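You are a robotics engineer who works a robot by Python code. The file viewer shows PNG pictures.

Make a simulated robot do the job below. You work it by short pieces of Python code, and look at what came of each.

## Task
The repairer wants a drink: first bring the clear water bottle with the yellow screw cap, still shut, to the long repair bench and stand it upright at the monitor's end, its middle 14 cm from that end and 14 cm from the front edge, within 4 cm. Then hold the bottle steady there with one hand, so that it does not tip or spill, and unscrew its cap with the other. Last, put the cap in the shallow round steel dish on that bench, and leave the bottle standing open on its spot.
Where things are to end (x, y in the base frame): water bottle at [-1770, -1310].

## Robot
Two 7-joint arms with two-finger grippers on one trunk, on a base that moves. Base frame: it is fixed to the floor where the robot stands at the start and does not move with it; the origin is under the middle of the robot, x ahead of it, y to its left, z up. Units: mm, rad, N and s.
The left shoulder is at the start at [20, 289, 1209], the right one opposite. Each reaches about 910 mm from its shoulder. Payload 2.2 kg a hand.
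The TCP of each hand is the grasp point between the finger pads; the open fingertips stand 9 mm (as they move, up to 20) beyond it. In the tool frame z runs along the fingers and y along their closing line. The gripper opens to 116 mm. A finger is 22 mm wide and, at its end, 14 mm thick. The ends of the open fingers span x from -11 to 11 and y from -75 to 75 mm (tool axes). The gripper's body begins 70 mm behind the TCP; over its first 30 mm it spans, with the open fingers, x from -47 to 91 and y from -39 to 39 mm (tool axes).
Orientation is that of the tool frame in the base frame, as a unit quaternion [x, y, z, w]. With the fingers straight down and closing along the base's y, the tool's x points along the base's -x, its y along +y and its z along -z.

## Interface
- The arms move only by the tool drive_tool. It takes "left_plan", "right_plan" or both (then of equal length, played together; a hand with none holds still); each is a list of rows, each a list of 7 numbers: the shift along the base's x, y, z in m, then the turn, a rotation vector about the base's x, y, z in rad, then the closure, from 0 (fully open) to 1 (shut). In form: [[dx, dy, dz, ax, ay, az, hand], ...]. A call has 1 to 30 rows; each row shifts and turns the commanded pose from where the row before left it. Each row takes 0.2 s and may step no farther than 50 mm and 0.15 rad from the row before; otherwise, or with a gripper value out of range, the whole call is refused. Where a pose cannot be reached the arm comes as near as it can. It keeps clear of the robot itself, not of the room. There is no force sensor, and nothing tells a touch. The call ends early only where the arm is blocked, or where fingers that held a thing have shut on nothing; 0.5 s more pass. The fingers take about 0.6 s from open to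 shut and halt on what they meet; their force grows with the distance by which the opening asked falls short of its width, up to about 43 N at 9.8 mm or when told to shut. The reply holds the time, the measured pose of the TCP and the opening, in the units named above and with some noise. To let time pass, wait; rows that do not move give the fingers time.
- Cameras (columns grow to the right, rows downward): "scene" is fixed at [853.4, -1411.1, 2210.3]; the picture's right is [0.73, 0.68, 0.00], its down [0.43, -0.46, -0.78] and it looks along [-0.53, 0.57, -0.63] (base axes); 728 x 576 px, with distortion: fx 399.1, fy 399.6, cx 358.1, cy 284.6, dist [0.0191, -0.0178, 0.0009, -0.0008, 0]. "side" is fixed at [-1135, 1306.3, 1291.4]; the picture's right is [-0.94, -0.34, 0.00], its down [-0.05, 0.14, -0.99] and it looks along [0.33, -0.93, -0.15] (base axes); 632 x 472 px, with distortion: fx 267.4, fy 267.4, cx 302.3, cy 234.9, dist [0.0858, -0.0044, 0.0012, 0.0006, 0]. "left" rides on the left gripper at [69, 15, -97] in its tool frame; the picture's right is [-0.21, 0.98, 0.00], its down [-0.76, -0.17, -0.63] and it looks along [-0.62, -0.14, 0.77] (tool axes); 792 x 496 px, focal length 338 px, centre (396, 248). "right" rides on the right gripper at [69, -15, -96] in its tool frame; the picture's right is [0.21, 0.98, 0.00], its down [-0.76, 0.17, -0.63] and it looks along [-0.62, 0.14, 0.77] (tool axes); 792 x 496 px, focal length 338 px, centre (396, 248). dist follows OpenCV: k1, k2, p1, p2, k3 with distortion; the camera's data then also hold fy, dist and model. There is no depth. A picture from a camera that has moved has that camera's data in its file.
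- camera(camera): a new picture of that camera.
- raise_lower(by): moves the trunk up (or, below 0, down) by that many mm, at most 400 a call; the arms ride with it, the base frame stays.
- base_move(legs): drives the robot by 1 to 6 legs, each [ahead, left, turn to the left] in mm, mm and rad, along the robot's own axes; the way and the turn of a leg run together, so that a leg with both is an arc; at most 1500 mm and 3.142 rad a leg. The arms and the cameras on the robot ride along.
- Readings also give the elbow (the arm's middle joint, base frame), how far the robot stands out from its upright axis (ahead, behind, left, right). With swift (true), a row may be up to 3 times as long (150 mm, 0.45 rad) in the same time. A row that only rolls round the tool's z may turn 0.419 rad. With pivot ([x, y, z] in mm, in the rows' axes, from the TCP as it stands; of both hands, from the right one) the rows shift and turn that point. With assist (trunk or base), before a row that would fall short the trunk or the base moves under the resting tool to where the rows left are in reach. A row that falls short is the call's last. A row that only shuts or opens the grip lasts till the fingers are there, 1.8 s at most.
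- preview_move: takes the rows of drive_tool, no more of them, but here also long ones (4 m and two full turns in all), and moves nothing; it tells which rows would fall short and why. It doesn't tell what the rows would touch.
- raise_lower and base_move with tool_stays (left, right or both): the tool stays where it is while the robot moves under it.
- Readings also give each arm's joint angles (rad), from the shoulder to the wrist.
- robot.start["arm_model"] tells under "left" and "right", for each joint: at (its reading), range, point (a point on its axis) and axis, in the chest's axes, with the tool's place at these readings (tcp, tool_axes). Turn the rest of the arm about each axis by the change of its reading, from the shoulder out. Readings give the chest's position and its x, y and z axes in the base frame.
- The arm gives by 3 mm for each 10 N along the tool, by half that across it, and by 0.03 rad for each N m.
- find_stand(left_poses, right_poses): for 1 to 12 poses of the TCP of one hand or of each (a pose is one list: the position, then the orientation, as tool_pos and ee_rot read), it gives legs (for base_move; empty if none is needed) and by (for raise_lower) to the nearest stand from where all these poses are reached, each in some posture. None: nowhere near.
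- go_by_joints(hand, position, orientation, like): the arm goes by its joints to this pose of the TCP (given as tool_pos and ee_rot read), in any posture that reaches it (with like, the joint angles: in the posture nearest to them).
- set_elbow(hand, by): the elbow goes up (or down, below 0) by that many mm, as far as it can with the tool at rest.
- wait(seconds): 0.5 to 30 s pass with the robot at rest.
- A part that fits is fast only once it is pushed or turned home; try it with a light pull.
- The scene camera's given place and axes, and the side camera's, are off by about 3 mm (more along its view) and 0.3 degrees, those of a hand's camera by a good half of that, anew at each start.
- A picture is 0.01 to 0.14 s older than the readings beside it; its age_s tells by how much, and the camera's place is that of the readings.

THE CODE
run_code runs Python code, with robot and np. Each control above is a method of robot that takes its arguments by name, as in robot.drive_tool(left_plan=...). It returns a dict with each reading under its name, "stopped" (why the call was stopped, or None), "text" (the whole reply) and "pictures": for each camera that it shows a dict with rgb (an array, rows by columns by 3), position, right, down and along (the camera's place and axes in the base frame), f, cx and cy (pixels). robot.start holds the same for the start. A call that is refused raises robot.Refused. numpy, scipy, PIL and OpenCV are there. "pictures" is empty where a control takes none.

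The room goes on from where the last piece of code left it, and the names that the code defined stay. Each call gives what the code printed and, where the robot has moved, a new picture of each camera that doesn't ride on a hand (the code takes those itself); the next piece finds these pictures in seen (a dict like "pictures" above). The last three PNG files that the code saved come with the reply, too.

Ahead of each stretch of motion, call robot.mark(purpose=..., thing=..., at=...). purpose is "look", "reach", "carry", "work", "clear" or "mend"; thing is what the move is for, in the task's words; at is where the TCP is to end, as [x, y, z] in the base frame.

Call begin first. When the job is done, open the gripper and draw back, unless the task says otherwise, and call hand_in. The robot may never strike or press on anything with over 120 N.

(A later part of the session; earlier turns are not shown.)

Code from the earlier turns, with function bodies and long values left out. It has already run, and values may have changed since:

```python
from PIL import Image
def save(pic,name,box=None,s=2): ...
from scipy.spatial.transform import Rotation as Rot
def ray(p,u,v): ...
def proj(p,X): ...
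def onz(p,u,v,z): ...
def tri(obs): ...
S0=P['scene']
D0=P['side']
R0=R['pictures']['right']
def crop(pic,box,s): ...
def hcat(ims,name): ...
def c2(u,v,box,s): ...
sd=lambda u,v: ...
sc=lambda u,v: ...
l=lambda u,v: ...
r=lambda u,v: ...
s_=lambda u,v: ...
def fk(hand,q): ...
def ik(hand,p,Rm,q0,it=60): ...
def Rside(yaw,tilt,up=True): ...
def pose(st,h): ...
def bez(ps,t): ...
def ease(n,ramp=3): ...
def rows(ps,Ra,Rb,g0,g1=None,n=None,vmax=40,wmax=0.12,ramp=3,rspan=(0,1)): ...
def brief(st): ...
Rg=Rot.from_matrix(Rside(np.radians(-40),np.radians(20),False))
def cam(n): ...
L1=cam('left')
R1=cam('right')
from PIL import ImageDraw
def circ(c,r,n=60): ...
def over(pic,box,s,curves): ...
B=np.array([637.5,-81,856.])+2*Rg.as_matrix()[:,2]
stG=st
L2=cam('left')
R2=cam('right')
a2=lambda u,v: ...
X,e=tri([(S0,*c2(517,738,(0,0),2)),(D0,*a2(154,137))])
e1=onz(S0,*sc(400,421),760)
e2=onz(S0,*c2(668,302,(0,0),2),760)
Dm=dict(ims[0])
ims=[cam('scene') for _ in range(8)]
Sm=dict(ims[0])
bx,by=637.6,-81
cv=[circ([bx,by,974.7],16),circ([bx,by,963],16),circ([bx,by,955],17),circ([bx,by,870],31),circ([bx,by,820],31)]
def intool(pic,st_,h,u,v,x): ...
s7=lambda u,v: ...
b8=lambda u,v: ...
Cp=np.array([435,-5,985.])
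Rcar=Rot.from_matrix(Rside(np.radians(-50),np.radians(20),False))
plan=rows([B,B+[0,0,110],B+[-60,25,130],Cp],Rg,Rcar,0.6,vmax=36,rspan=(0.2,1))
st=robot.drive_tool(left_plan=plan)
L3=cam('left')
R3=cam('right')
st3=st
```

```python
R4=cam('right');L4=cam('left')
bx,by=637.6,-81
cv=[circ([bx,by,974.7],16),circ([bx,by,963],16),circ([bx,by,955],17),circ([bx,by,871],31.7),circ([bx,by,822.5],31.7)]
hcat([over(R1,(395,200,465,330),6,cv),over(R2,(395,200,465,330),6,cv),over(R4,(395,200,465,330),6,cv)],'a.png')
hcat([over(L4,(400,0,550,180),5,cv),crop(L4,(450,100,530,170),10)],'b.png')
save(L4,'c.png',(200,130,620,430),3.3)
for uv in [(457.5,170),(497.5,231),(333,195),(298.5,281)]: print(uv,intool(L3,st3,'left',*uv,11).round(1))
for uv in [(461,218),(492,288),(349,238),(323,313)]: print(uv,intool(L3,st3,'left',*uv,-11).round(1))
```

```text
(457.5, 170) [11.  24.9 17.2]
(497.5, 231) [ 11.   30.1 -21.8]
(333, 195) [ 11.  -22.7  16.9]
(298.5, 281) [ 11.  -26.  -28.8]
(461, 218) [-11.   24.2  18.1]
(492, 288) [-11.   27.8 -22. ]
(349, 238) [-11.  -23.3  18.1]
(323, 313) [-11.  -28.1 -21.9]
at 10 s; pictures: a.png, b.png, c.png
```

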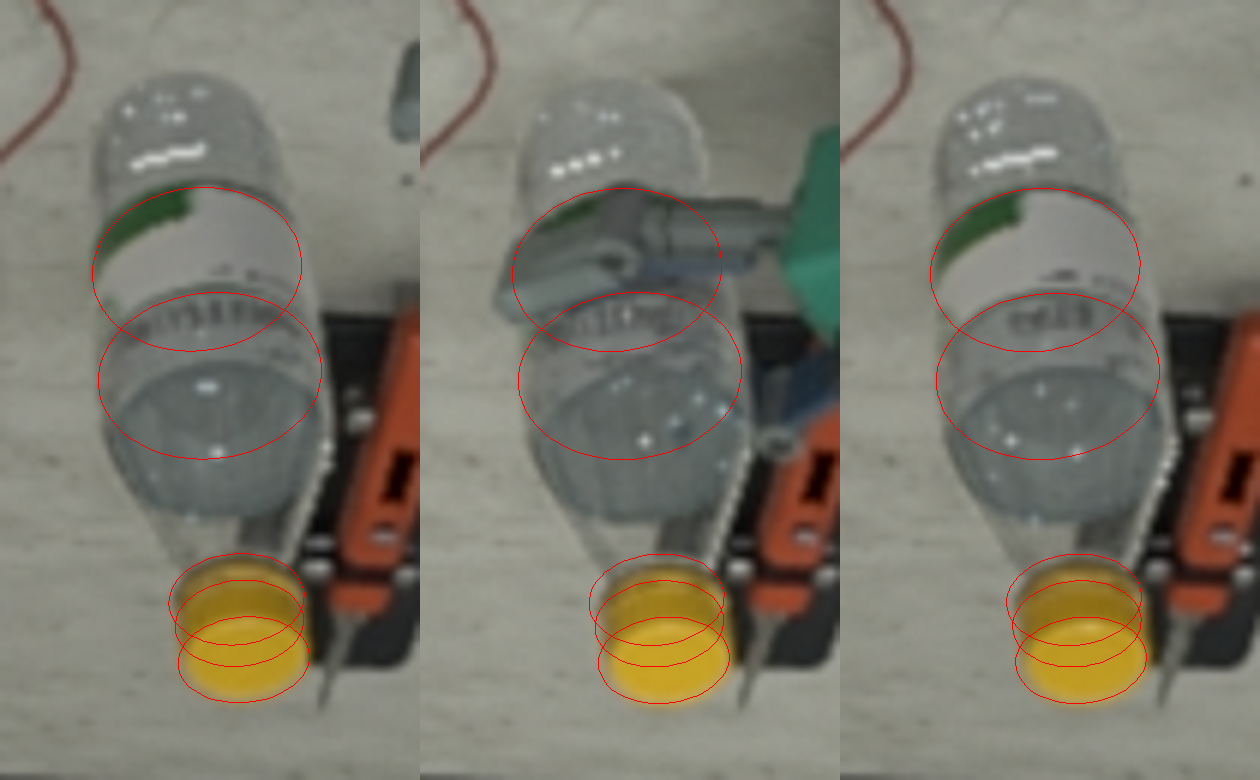

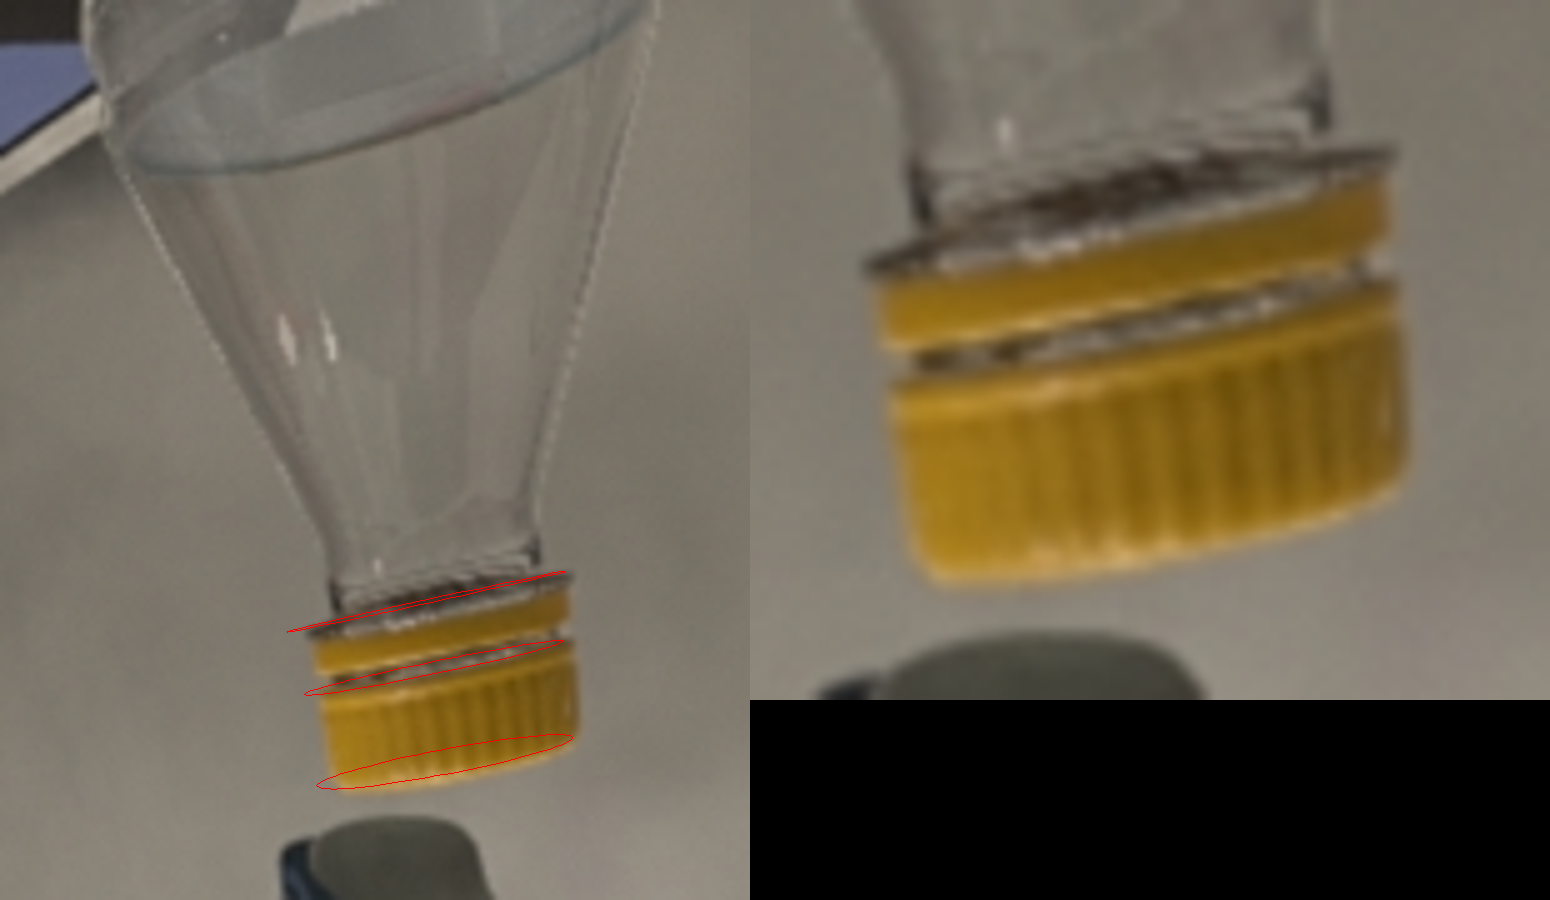

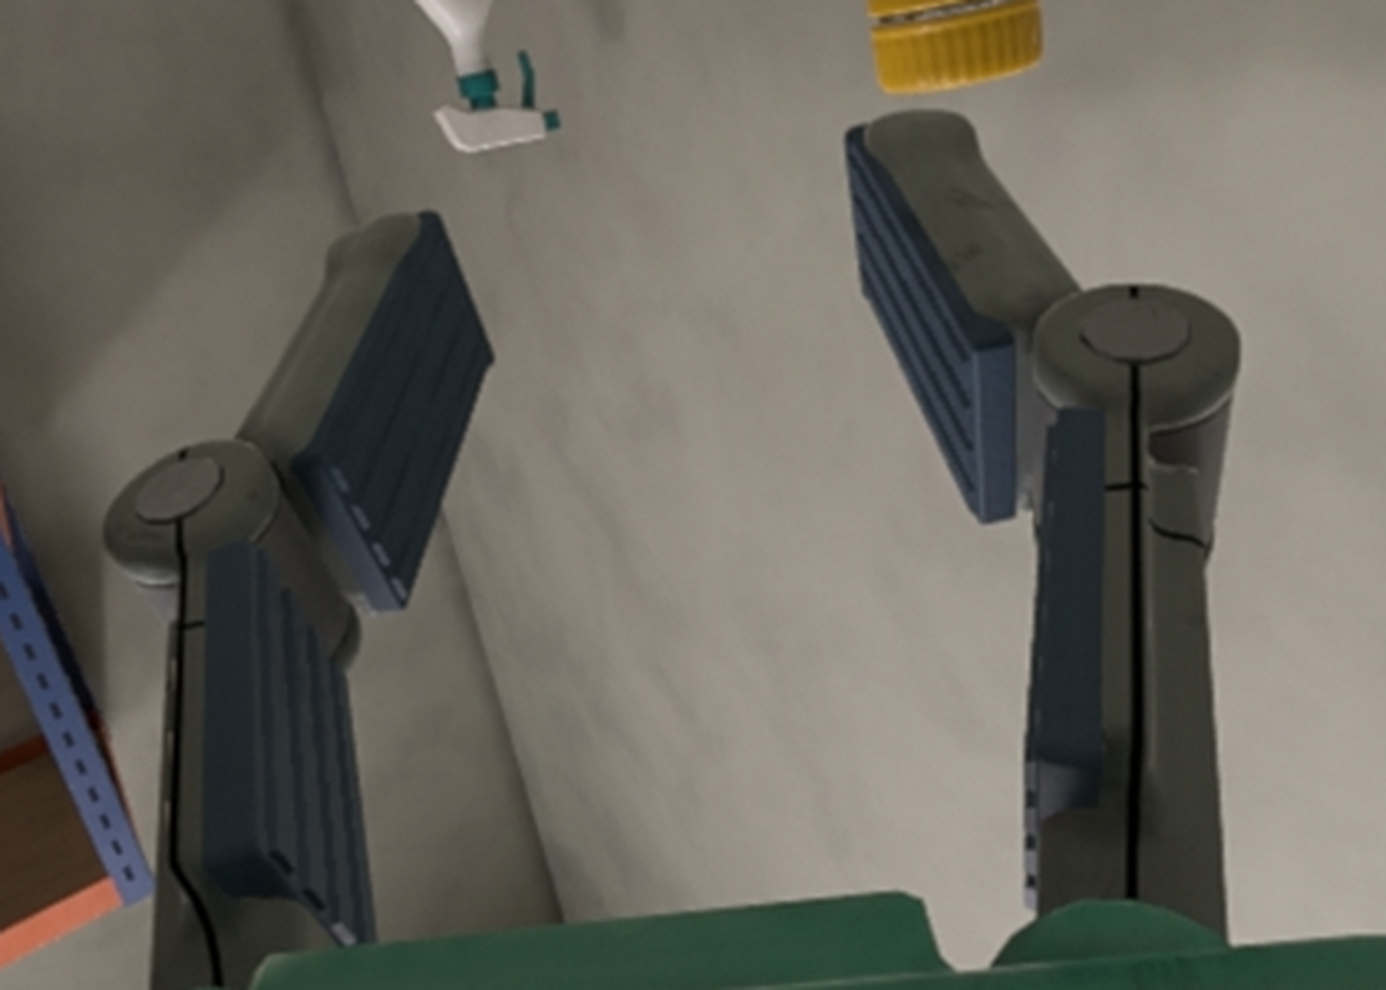

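```python
for uv in [(1132,479),(1103,498)]:
    o,r_=ray(R0,*c2(*uv,(0,0),1.5))
    for y in (90,130):
        X=o+r_*(y-o[1])/r_[1];print(uv,y,'tool x,z',round(464.4-X[0]),round(1104.6-X[2]))
Rg=Rot.from_matrix(Rside(np.radians(-40),np.radians(6),False));zg=Rg.as_matrix()[:,2]
B=np.array([638.3,-80.3,873.])+3*zg
p,Rc=pose(st,'left')
plan=rows([p,B-150*zg+[0,0,10],B-115*zg,B],Rc,Rg,0,vmax=28,rspan=(0,0.65))+[[0,0,0,0,0,0,1]]
print(len(plan),robot.preview_move(left_plan=plan)['text'])
X=p+np.cumsum(np.array(plan)[:,:3],0)*1000
print(Rg.inv().apply(X-B).round())
```

```text
(1132, 479) 90 tool x,z 48 -33
(1132, 479) 130 tool x,z 30 -11
(1103, 498) 90 tool x,z 31 -32
(1103, 498) 130 tool x,z 11 -11
12 every row is in reach
[[ -94.  -40. -136.]
 [ -81.  -34. -138.]
 [ -60.  -25. -139.]
 [ -37.  -14. -134.]
 [ -17.   -6. -119.]
 [  -7.   -2.  -95.]
 [  -3.   -1.  -69.]
 [  -1.   -0.  -42.]
 [  -0.   -0.  -19.]
 [  -0.   -0.   -5.]
 [   0.    0.    0.]
 [   0.    0.    0.]]
at 10 s; pictures: scene, side
```

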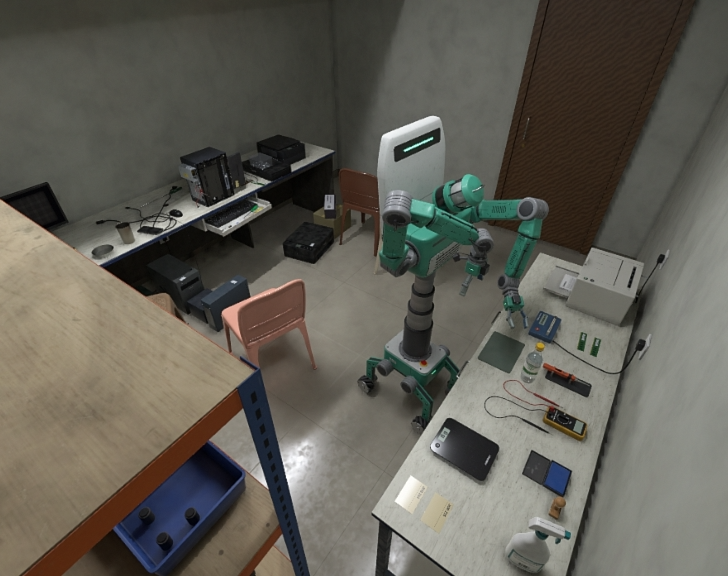

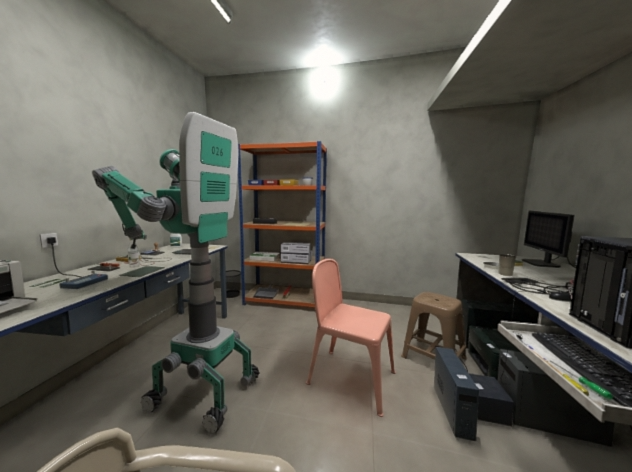

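```python
p0,R00=pose(robot.start,'left');p1,R01=pose(robot.start,'right')
cv=[p0+R00.apply([[x,15,-60],[x,15,-140]]) for x in (69,91,110)]+[p1+R01.apply([[x,-15,-60],[x,-15,-140]]) for x in (69,91,110)]
over(S0,(440,225,570,305),10,cv).save('a.png')
```

```text
at 10 s; pictures: a.png
```

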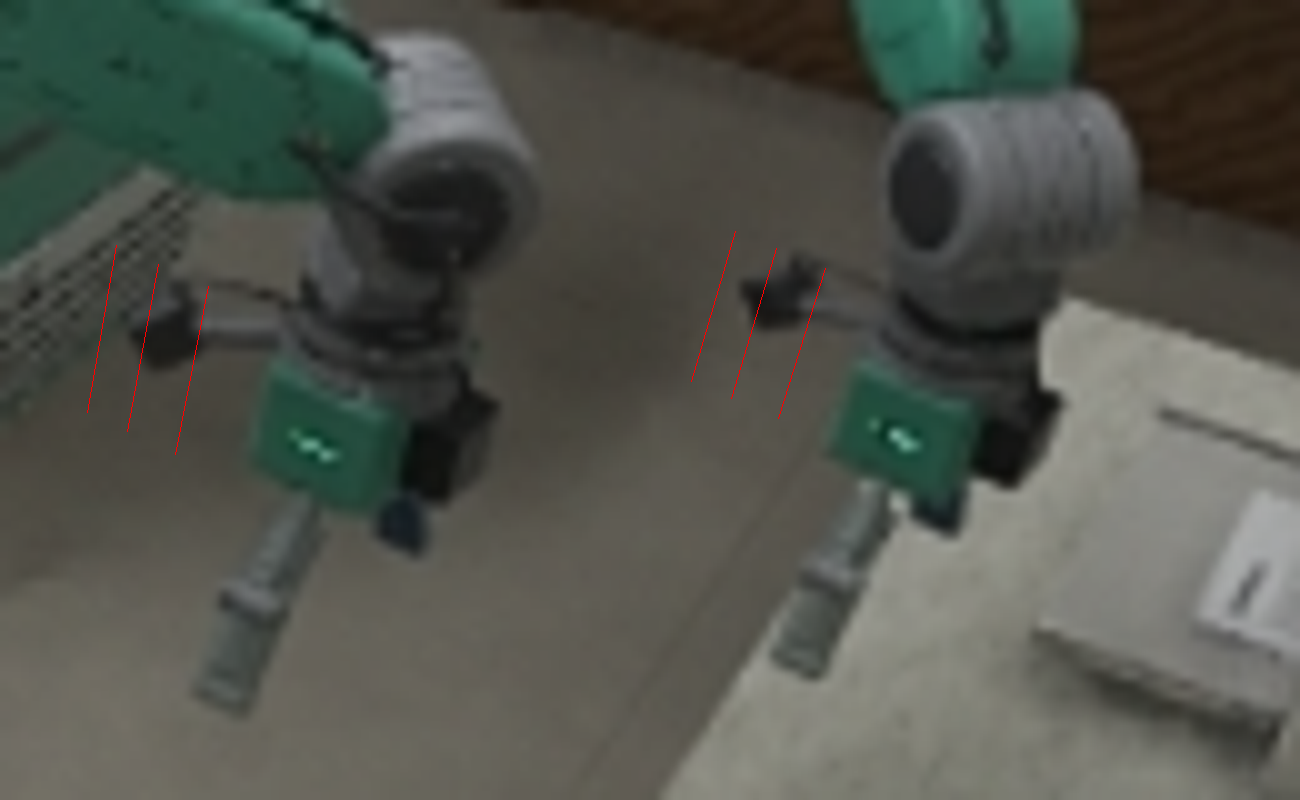

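```python
robot.mark(purpose='mend',thing='water bottle',at=B.tolist())
st=robot.drive_tool(left_plan=plan);brief(st)
stG=st
L5=cam('left');R5=cam('right')
hcat([crop(L2,(200,0,620,420),1.8),crop(L5,(200,0,620,420),1.8)],'b.png')
hcat([crop(R4,(380,180,520,340),5),crop(R5,(380,180,520,340),5)],'a.png')
```

```text
stopped None
time: 13.9
left_tool_pos: [640.7, -82.8, 872.4]
left_ee_rot: [0.252, 0.699, -0.23, 0.629]
left_width: 54.6
left_joint angles: [1.573, -0.208, 0.414, 1.258, -0.476, 1.004, -0.227]
left_elbow: [373.4, 201.7, 1180.9]
right_tool_pos: [346.0, -205.4, 1205.0]
right_ee_rot: [0.0, 1.0, 0.001, -0.001]
right_width: 114.6
right_joint angles: [2.969, 0.384, 0.562, 2.142, -0.471, -1.101, 0.764]
right_elbow: [105.4, -408.4, 1541.0]
left joints allow a turn about the tool's z of: [2.967, -6.283]
trunk travel left (down, up): [-351.0, 139.0]
robot x, y, heading: [1.2, 1.5, 0.0]
stands out: [682.0, 274.0, 354.0, 489.0]
chest position: [5.6, -1.5, 1206.8]
chest axes: [[1.0, 0.0, -0.004], [0.0, 1.0, 0.0018], [0.004, -0.0018, 1.0]]
at 14 s; pictures: scene, side, b.png, a.png
```

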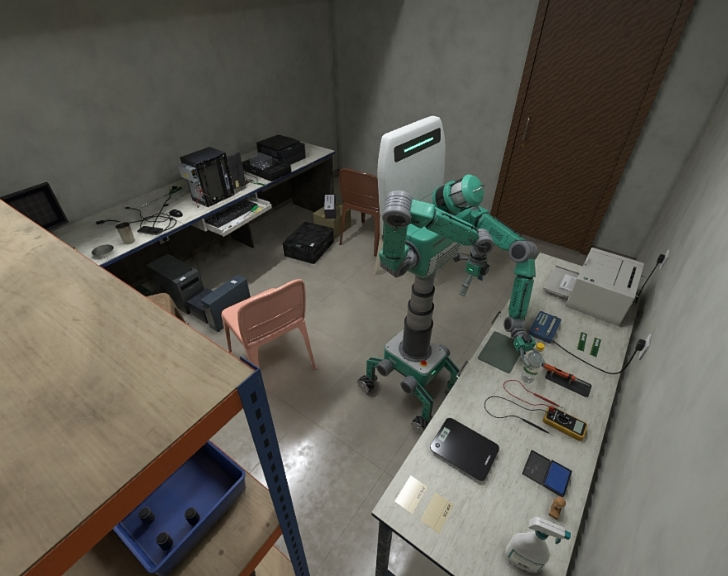

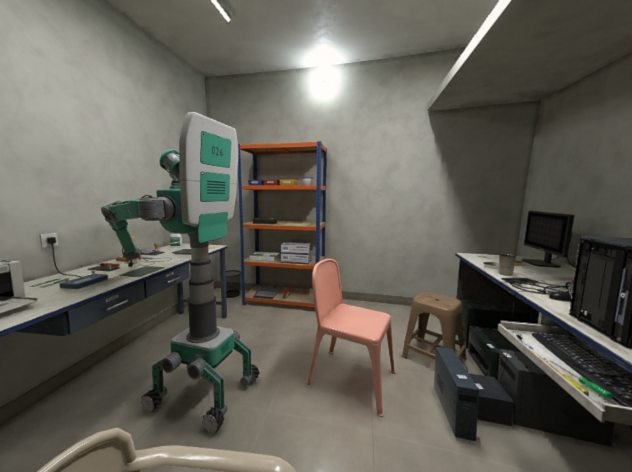

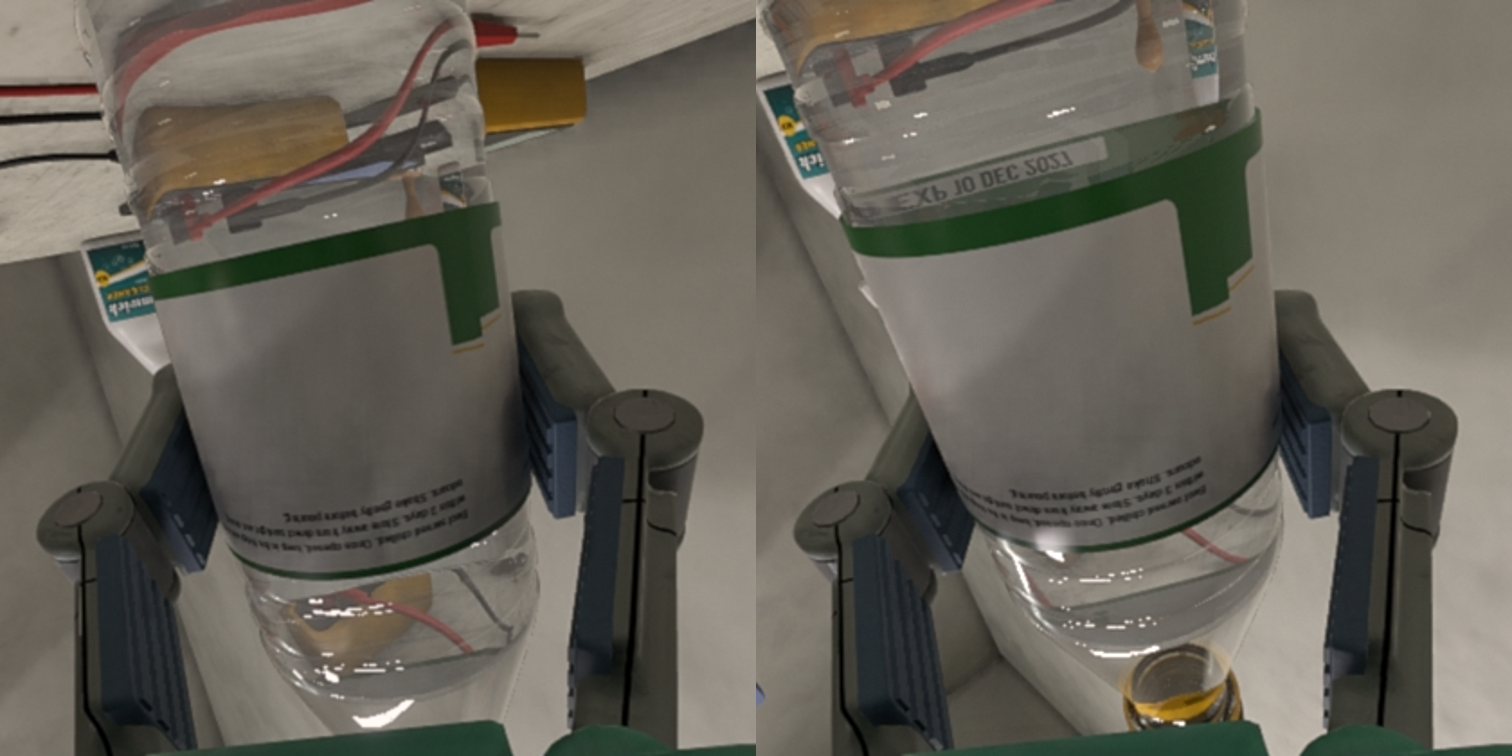

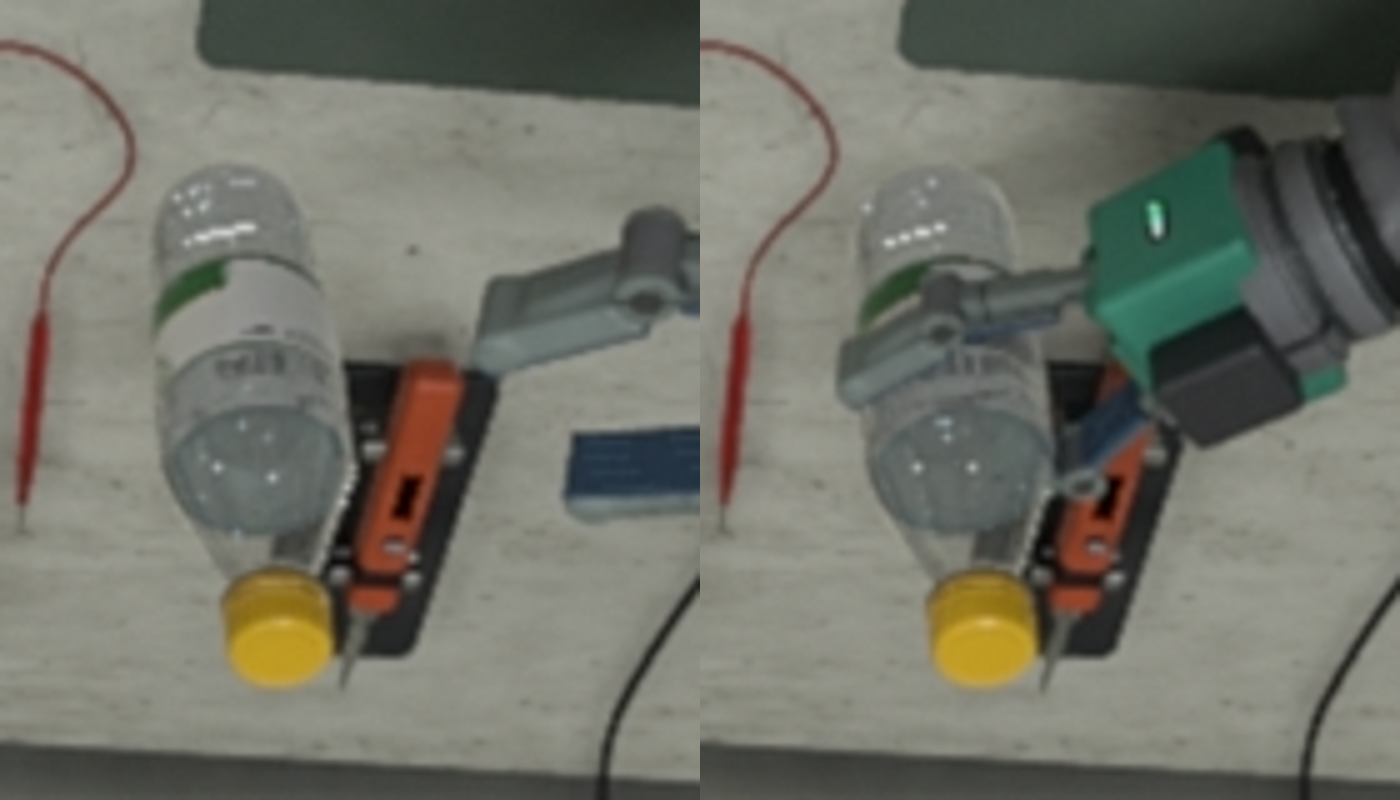

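```python
robot.mark(purpose='carry',thing='water bottle',at=[-1770,-1310,865])
st=robot.drive_tool(left_plan=rows([B,B+[0,0,25]],Rg,Rg,1,n=3));brief(st)
L6=cam('left');R6=cam('right');st6=st
hcat([crop(L5,(200,0,620,420),1.8),crop(L6,(200,0,620,420),1.8)],'b.png')
hcat([crop(R5,(380,180,520,360),5),crop(R6,(380,180,520,360),5)],'a.png')
```

```text
stopped None
time: 15.0
left_tool_pos: [640.3, -81.9, 898.0]
left_ee_rot: [0.252, 0.7, -0.228, 0.628]
left_width: 54.6
left_joint angles: [1.644, -0.197, 0.429, 1.33, -0.452, 1.002, -0.237]
left_elbow: [372.4, 204.7, 1201.4]
right_tool_pos: [346.4, -205.7, 1205.2]
right_ee_rot: [0.0, 1.0, 0.001, -0.001]
right_width: 114.6
right_joint angles: [2.971, 0.384, 0.562, 2.143, -0.471, -1.101, 0.764]
right_elbow: [105.4, -408.4, 1541.0]
left joints allow a turn about the tool's z of: [2.967, -6.283]
trunk travel left (down, up): [-351.0, 139.0]
robot x, y, heading: [1.2, 1.5, 0.0]
stands out: [683.0, 274.0, 354.0, 489.0]
chest position: [6.1, -1.3, 1206.7]
chest axes: [[1.0, 0.0, -0.0044], [0.0, 1.0, 0.0017], [0.0044, -0.0017, 1.0]]
at 15 s; pictures: scene, side, b.png, a.png
```

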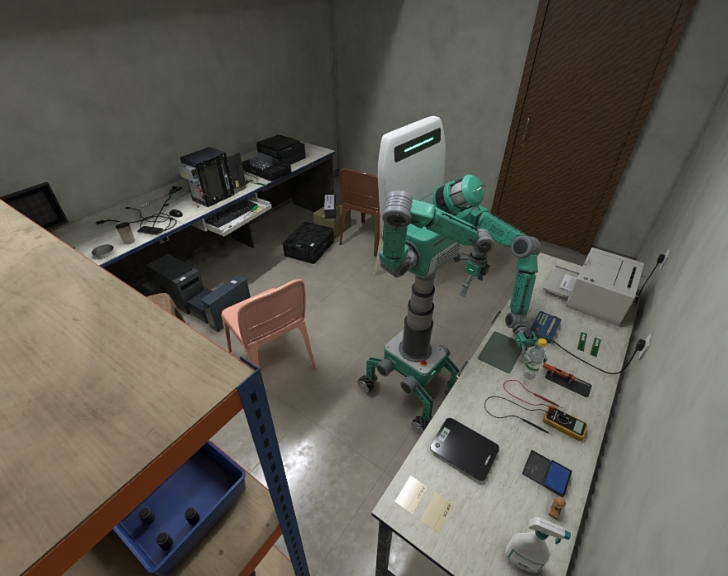

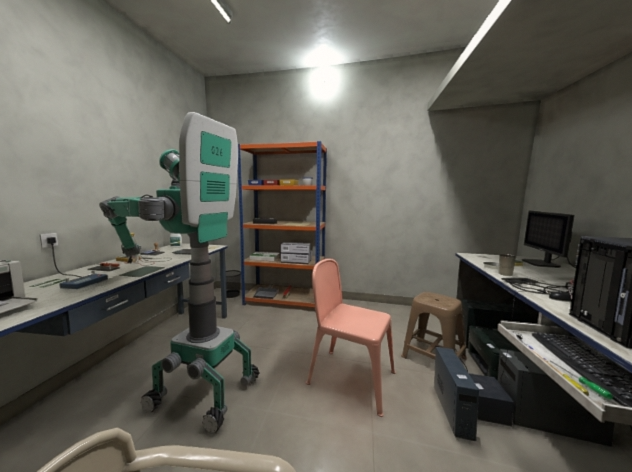

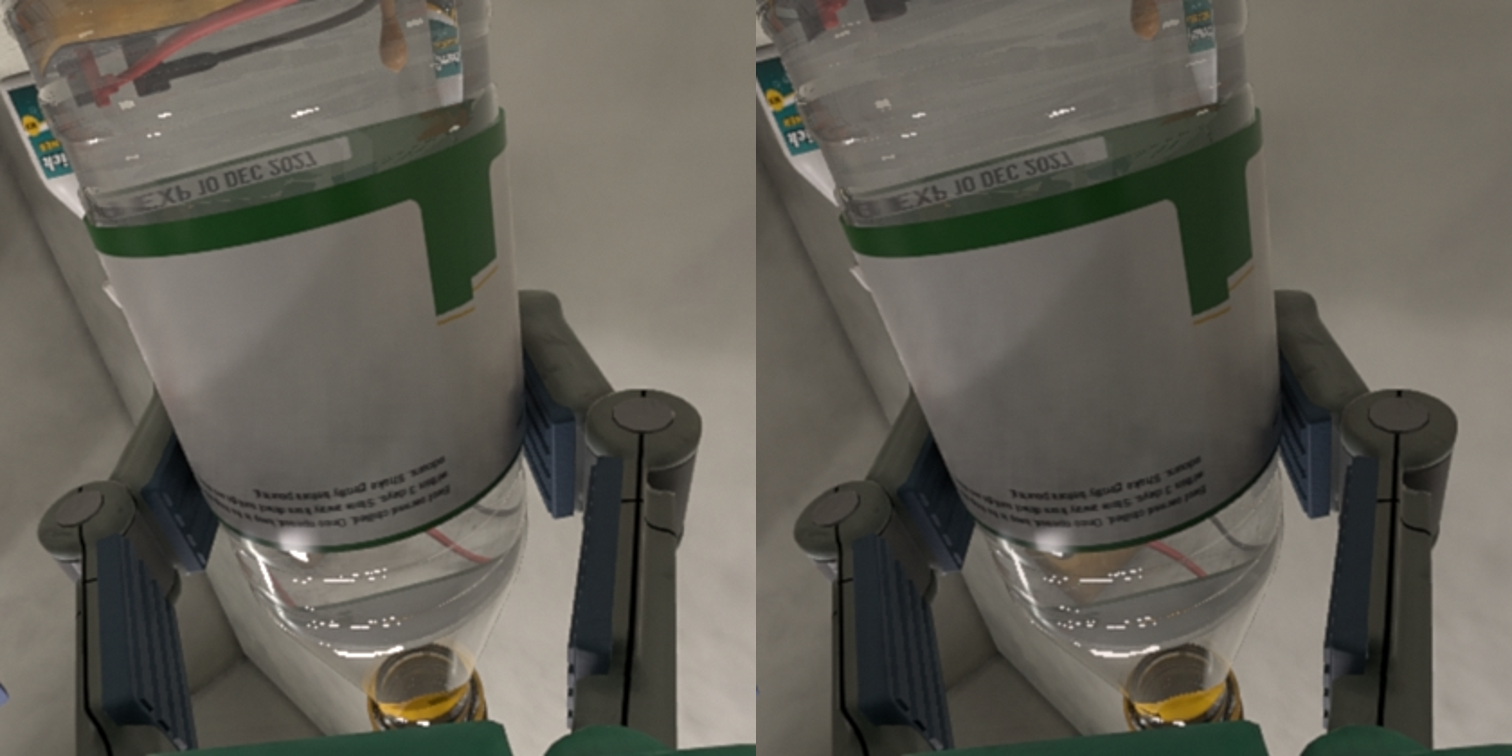

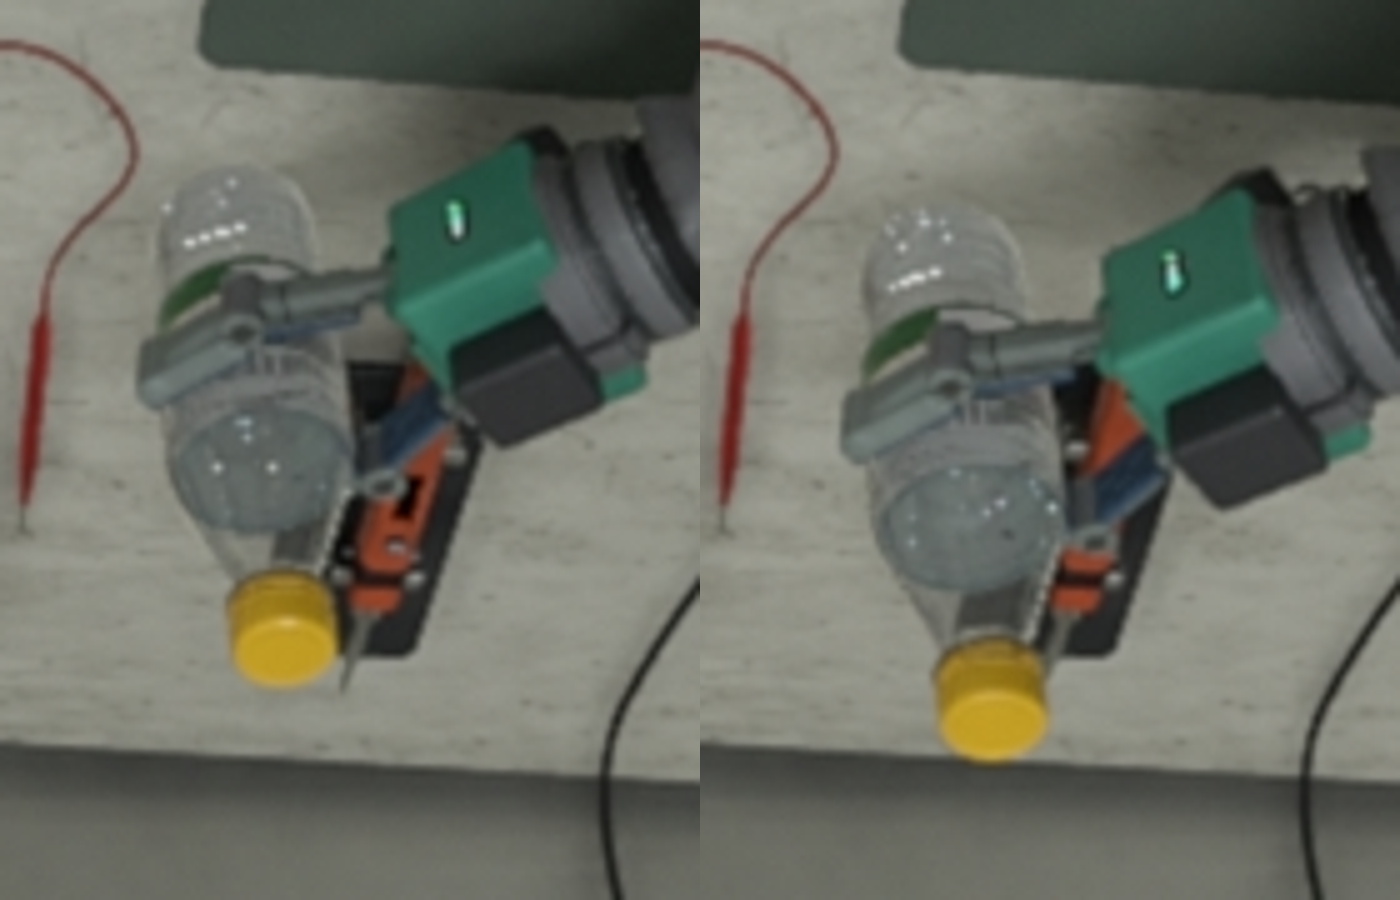

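```python
Cp=np.array([440,-15,990.]);Rcar=Rot.from_matrix(Rside(np.radians(-52),np.radians(6),False))
A=B+[0,0,25]
plan=rows([A,A+[0,0,60],A+[-70,25,92],Cp],Rg,Rcar,1,vmax=32,rspan=(0.1,1))
print(len(plan),robot.preview_move(left_plan=plan)['text'])
st=robot.drive_tool(left_plan=plan);brief(st)
L7=cam('left');R7=cam('right');st7=st
hcat([crop(L6,(200,0,620,420),1.8),crop(L7,(200,0,620,420),1.8)],'b.png');save(R7,'r.png',s=1.5)
```

```text
11 every row is in reach
stopped None
time: 17.6
left_tool_pos: [439.4, -14.8, 988.0]
left_ee_rot: [0.322, 0.668, -0.292, 0.604]
left_width: 54.6
left_joint angles: [1.977, -0.044, 0.422, 2.194, -0.597, 1.398, -0.41]
left_elbow: [366.8, 260.3, 1324.7]
right_tool_pos: [346.3, -205.6, 1205.2]
right_ee_rot: [0.0, 1.0, 0.001, -0.001]
right_width: 114.6
right_joint angles: [2.969, 0.386, 0.559, 2.142, -0.471, -1.101, 0.763]
right_elbow: [105.4, -408.4, 1541.0]
left joints allow a turn about the tool's z of: [0.873, -6.283]
trunk travel left (down, up): [-351.0, 139.0]
robot x, y, heading: [1.2, 1.5, 0.0]
stands out: [484.0, 274.0, 349.0, 488.0]
chest position: [3.8, -0.3, 1204.9]
chest axes: [[1.0, 0.0, -0.0037], [0.0, 1.0, 0.001], [0.0037, -0.001, 1.0]]
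at 18 s; pictures: scene, side, b.png, r.png
```

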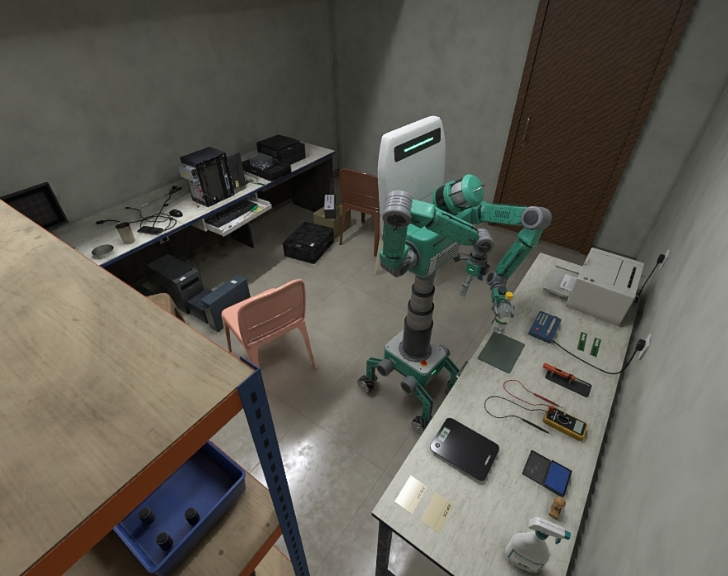

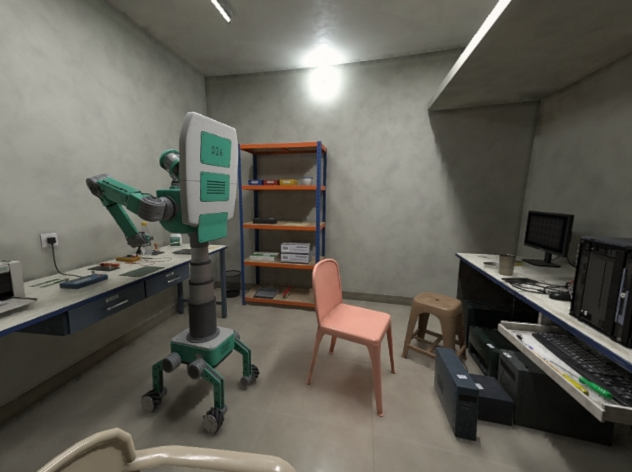

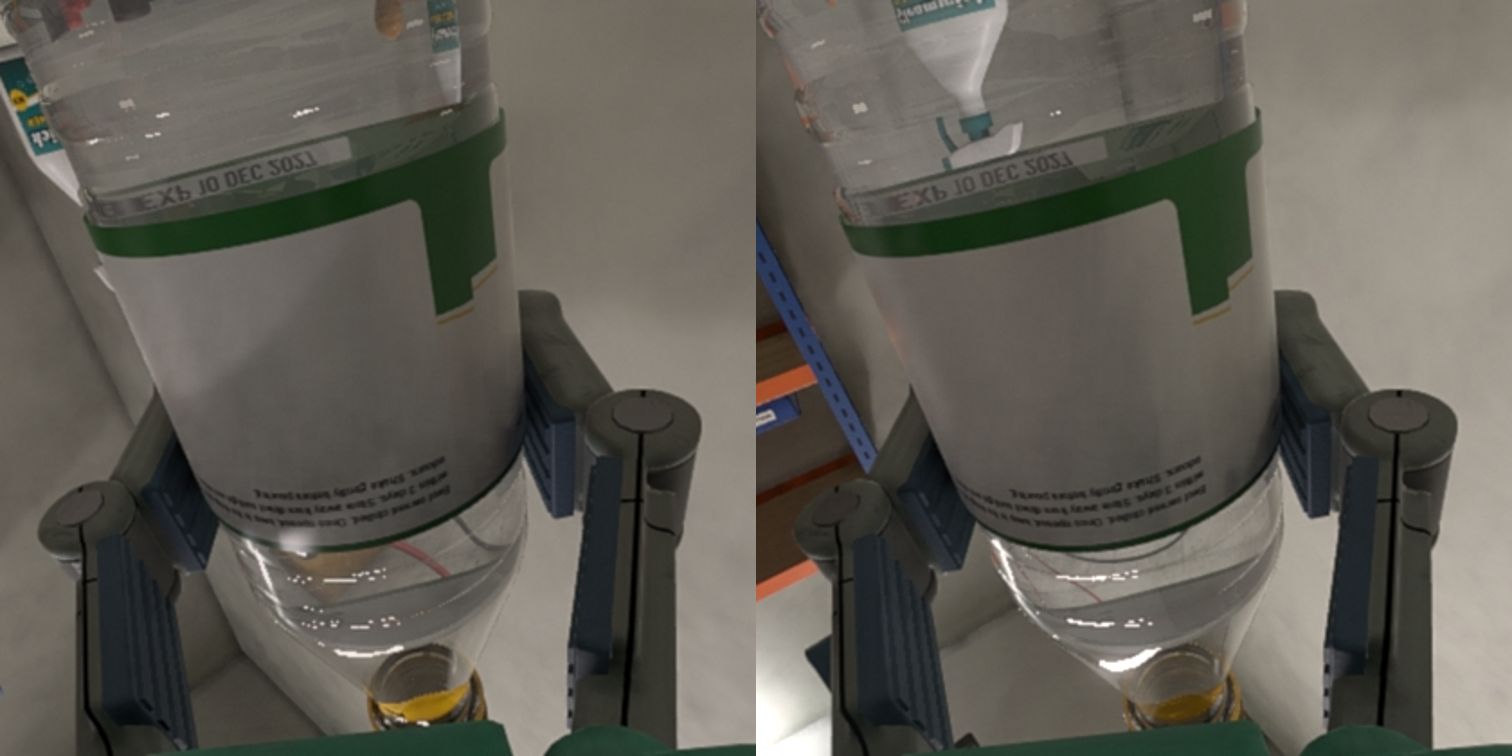

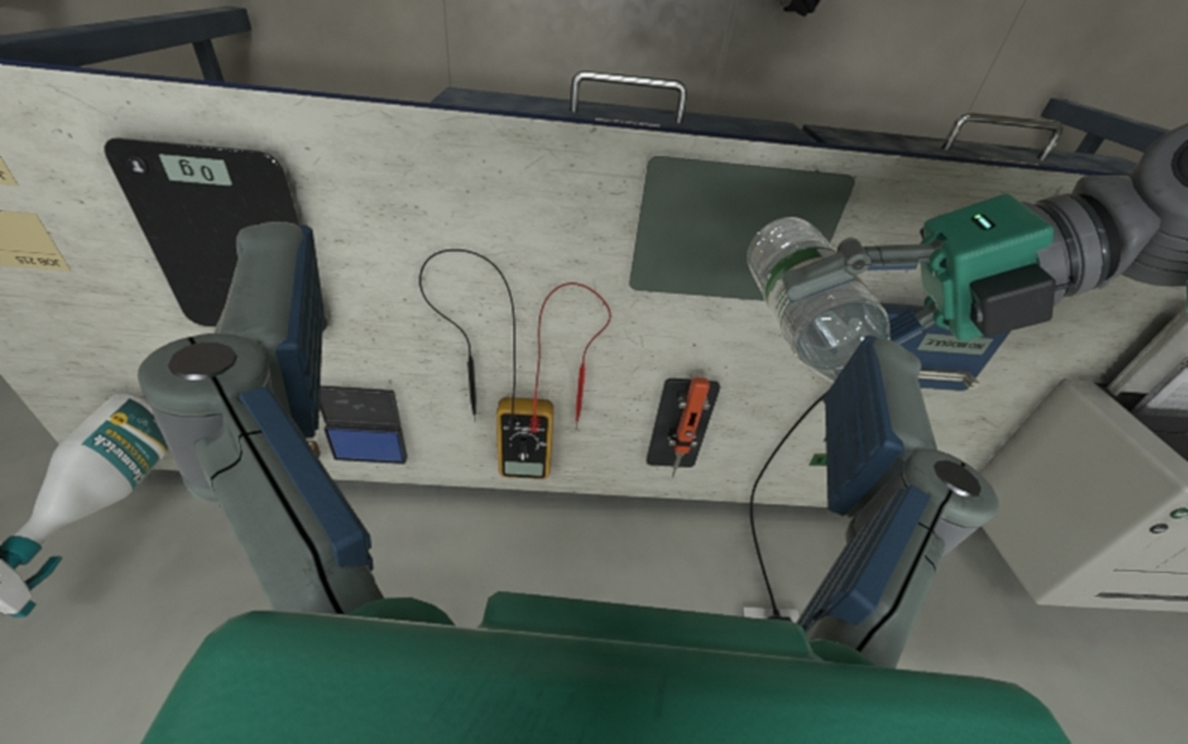

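```python
from scipy.optimize import minimize, least_squares
def res(v):
    a,b,h=v
    return np.r_[proj(S0,[-a,-b,h])[0]-c2(212,250,(340,320),5),proj(S0,[a,-b,h])[0]-c2(330,338,(340,320),5),proj(D0,[a,b,h])[0]-c2(185,226,(130,320),5),proj(D0,[-a,b,h])[0]-c2(320,262,(130,320),5)]
print('hips',least_squares(res,[100,220,300]).x)
def seg(a,b,n): return [np.array(a)+(np.array(b)-np.array(a))*t for t in np.linspace(0,1,n)]
low=np.array([[*p,0] for p in seg((-274,-215),(274,-215),12)+seg((-274,215),(274,215),12)+seg((274,-215),(274,215),8)+seg((-274,-215),(-274,215),8)+seg((-140,-240),(140,-240),6)+seg((-140,240),(140,240),6)])
up=np.array([[*p,65] for p in seg((-10,286),(367,270),10)]+[[440,-15,48],[105,-408,82],[346,-205,85],[-10,-286,65]]+[[*p,50] for p in seg((-170,-210),(-170,210),6)])
ra=0.125;ex=np.array([np.cos(ra),np.sin(ra)]);ey=np.array([-np.sin(ra),np.cos(ra)])
def poly(*ps): return np.array(ps,float)
shL=np.array([-380,-1360.]);w=np.array([-1297,-1935.]);bc=np.array([-1614,-1431.]);nb=np.array([498,-962.])
OB=dict(chair=(poly((-575,-290),(-1085,-195),(-1155,-650),(-648,-722)),0),
 stool=(poly((-1185,-865),(-1510,-700),(-1665,-1030),(-1335,-1200)),0),
 shelf=(poly(shL,shL+900*ex,shL+900*ex-450*ey,shL-450*ey),1),
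 wall=(poly(w-2000*ex,w+3000*ex,w+3000*ex-500*ey,w-2000*ex-500*ey),1),
 bench=(poly(bc,bc+2700*ey,bc+2700*ey-700*ex,bc-700*ex),0),
 near=(poly(nb,nb+1900*ey,nb+1900*ey+600*ex,nb+600*ex),0))
def sdist(Pn,X):
    A_=Pn;B_=np.roll(Pn,-1,0);E=B_-A_
    D=X[:,None,:]-A_[None];t=np.clip((D*E).sum(-1)/(E*E).sum(-1),0,1)
    d=np.linalg.norm(D-t[...,None]*E,axis=-1).min(1)
    c=E[:,0]*D[...,1]-E[:,1]*D[...,0];ins=(c>0).all(1)|(c<0).all(1)
    return np.where(ins,-d,d)
def roll(s,legs,n=16):
    out=[np.array(s,float)]
    for a,l_,t in legs:
        x,y,h=out[-1]
        for k in range(1,n+1):
            u=k/n;th=t*u
            S_,C_=(np.sin(th)/t,(1-np.cos(th))/t) if abs(t)>1e-6 else (u,0)
            dx,dy=a*S_-l_*C_,a*C_+l_*S_
            out.append(np.array([x+dx*np.cos(h)-dy*np.sin(h),y+dx*np.sin(h)+dy*np.cos(h),h+th]))
    return np.array(out)
def place(T,pts):
    c,s=np.cos(T[:,2:3]),np.sin(T[:,2:3])
    return np.stack([T[:,0:1]+c*pts[:,0]-s*pts[:,1],T[:,1:2]+s*pts[:,0]+c*pts[:,1]],-1)
def clear(T):
    o={}
    for k,(Pn,tall) in OB.items():
        pts=np.vstack([low,up]) if tall else low
        o[k]=(sdist(Pn,place(T,pts).reshape(-1,2)).reshape(len(T),-1)-pts[:,2]).min(1)
    return o
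def optim(s0,goal,init):
    def cost(v):
        legs=v.reshape(-1,3)*[1000,1000,1];T=roll(s0,legs,10);c=clear(T)
        e=(T[-1]-goal)*[1,1,600]
        return sum(np.exp(-np.clip(d,-60,1e4)/30).sum() for d in c.values())*2+(e@e)/100+(np.hypot(legs[:,0],legs[:,1]).sum())/400+((legs[:,1]/250)**2).sum()+(legs[:,2]**2).sum()*0.3
    r_=minimize(cost,(np.array(init,float)/[1000,1000,1]).ravel(),method='BFGS',options=dict(maxiter=120))
    return r_.x.reshape(-1,3)*[1000,1000,1]
def draw(T,name):
    im=Image.new('RGB',(1100,900),'white');d=ImageDraw.Draw(im);f=lambda p:((p[0]+2300)/3,(600-p[1])/3)
    for Pn,_ in OB.values(): d.polygon([f(p) for p in Pn],outline='black',fill='lightgray')
    for t in T[::4]:
        for p in place(t[None],low)[0]: x,y=f(p);d.ellipse([x-1,y-1,x+1,y+1],fill='green')
        for p,q in zip(place(t[None],up)[0],up): x,y=f(p);r_=q[2]/3;d.ellipse([x-r_,y-r_,x+r_,y+r_],outline='skyblue')
    d.line([f(t) for t in T],fill='red',width=2);im.save(name)
s0=st['robot x, y, heading'];goal=np.array([-1240,-1499,-np.pi+ra])
legs=optim(s0,goal,[[200,-250,-1.5],[500,0,-0.6],[400,0,-0.55],[500,0,0],[400,0,-0.36]])
print(legs.round(3));T=roll(s0,legs);print(T[::16].round(2));print({k:round(v.min()) for k,v in clear(T).items()});draw(T,'a.png')
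```

```text
hips [ 92.022 192.556 310.62 ]
[[-218.443  -20.399   -1.341]
 [  27.603    8.14     0.243]
 [1211.941  116.998   -1.72 ]
 [ 494.096  127.725    0.235]
 [ 448.571   91.766   -0.434]]
[[    1.2      1.5      0.  ]
 [ -169.17   112.47    -1.34]
 [ -152.06    89.42    -1.1 ]
 [ -459.52  -938.49    -2.82]
 [ -850.78 -1264.31    -2.58]
 [-1239.53 -1499.34    -3.02]]
{'chair': 36, 'stool': 57, 'shelf': 46, 'wall': 74, 'bench': 89, 'near': 74}
at 18 s; pictures: a.png
```

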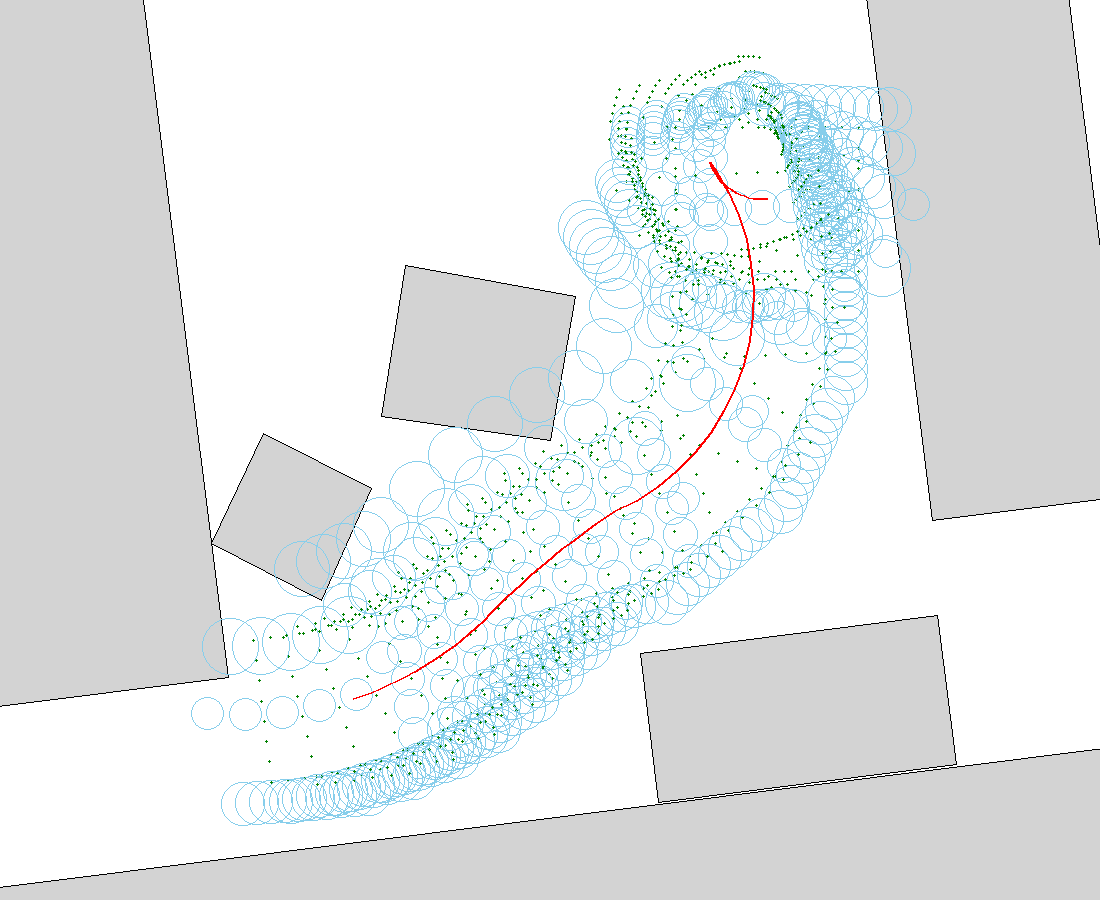

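```python
low=low[:40]
OB['near']=(poly(nb+60*ex,nb+1900*ey+60*ex,nb+1900*ey+600*ex,nb+600*ex),0)
def legto(s,g):
    t=g[2]-s[2];d=np.array(g[:2])-s[:2];c,s_=np.cos(s[2]),np.sin(s[2]);d=np.array([c*d[0]+s_*d[1],-s_*d[0]+c*d[1]])
    S_,C_=(np.sin(t)/t,(1-np.cos(t))/t) if abs(t)>1e-6 else (1,0)
    a,l_=np.linalg.solve([[S_,-C_],[C_,S_]],d);return [float(a),float(l_),float(t)]
def via(s0,W): 
    W=[np.array(s0,float)]+[np.array(w_,float) for w_ in W];return [legto(a,b) for a,b in zip(W[:-1],W[1:])]
def optim(s0,goal,init):
    def cost(v):
        legs=np.array(via(s0,list(v.reshape(-1,3)*[1000,1000,1])+[goal]));T=roll(s0,legs,14);c=clear(T)
        return 60*np.sqrt(sum(np.exp(-np.clip(d,-60,1e4)/15).sum() for d in c.values()))+(np.hypot(legs[:,0],legs[:,1]).sum())/100+((legs[:,1]/300)**2).sum()+(legs[:,2]**2).sum()*1
    r_=minimize(cost,(np.array(init,float)/[1000,1000,1]).ravel(),method='BFGS',options=dict(maxiter=120))
    return list(r_.x.reshape(-1,3)*[1000,1000,1])+[goal]
W=optim(s0,goal,[[-20,-200,-1.4],[-250,-850,-2.65],[-850,-1270,-2.65]])
legs=via(s0,W)
print(np.round(legs,3));T=roll(s0,legs,32);print(T[::32].round(2));print({k:round(v.min()) for k,v in clear(T).items()});draw(T[::2],'a.png')
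```

```text
[[ -3.997 -89.226  -1.215]
 [791.976 159.944  -1.49 ]
 [900.633  32.781   0.208]
 [362.845  94.083  -0.52 ]]
[[    1.2      1.5      0.  ]
 [  -49.74   -65.19    -1.21]
 [ -188.45  -787.29    -2.7 ]
 [ -942.37 -1278.11    -2.5 ]
 [-1240.   -1499.      -3.02]]
{'chair': 51, 'stool': 74, 'shelf': 48, 'wall': 73, 'bench': 89, 'near': 98}
at 18 s; pictures: a.png
```

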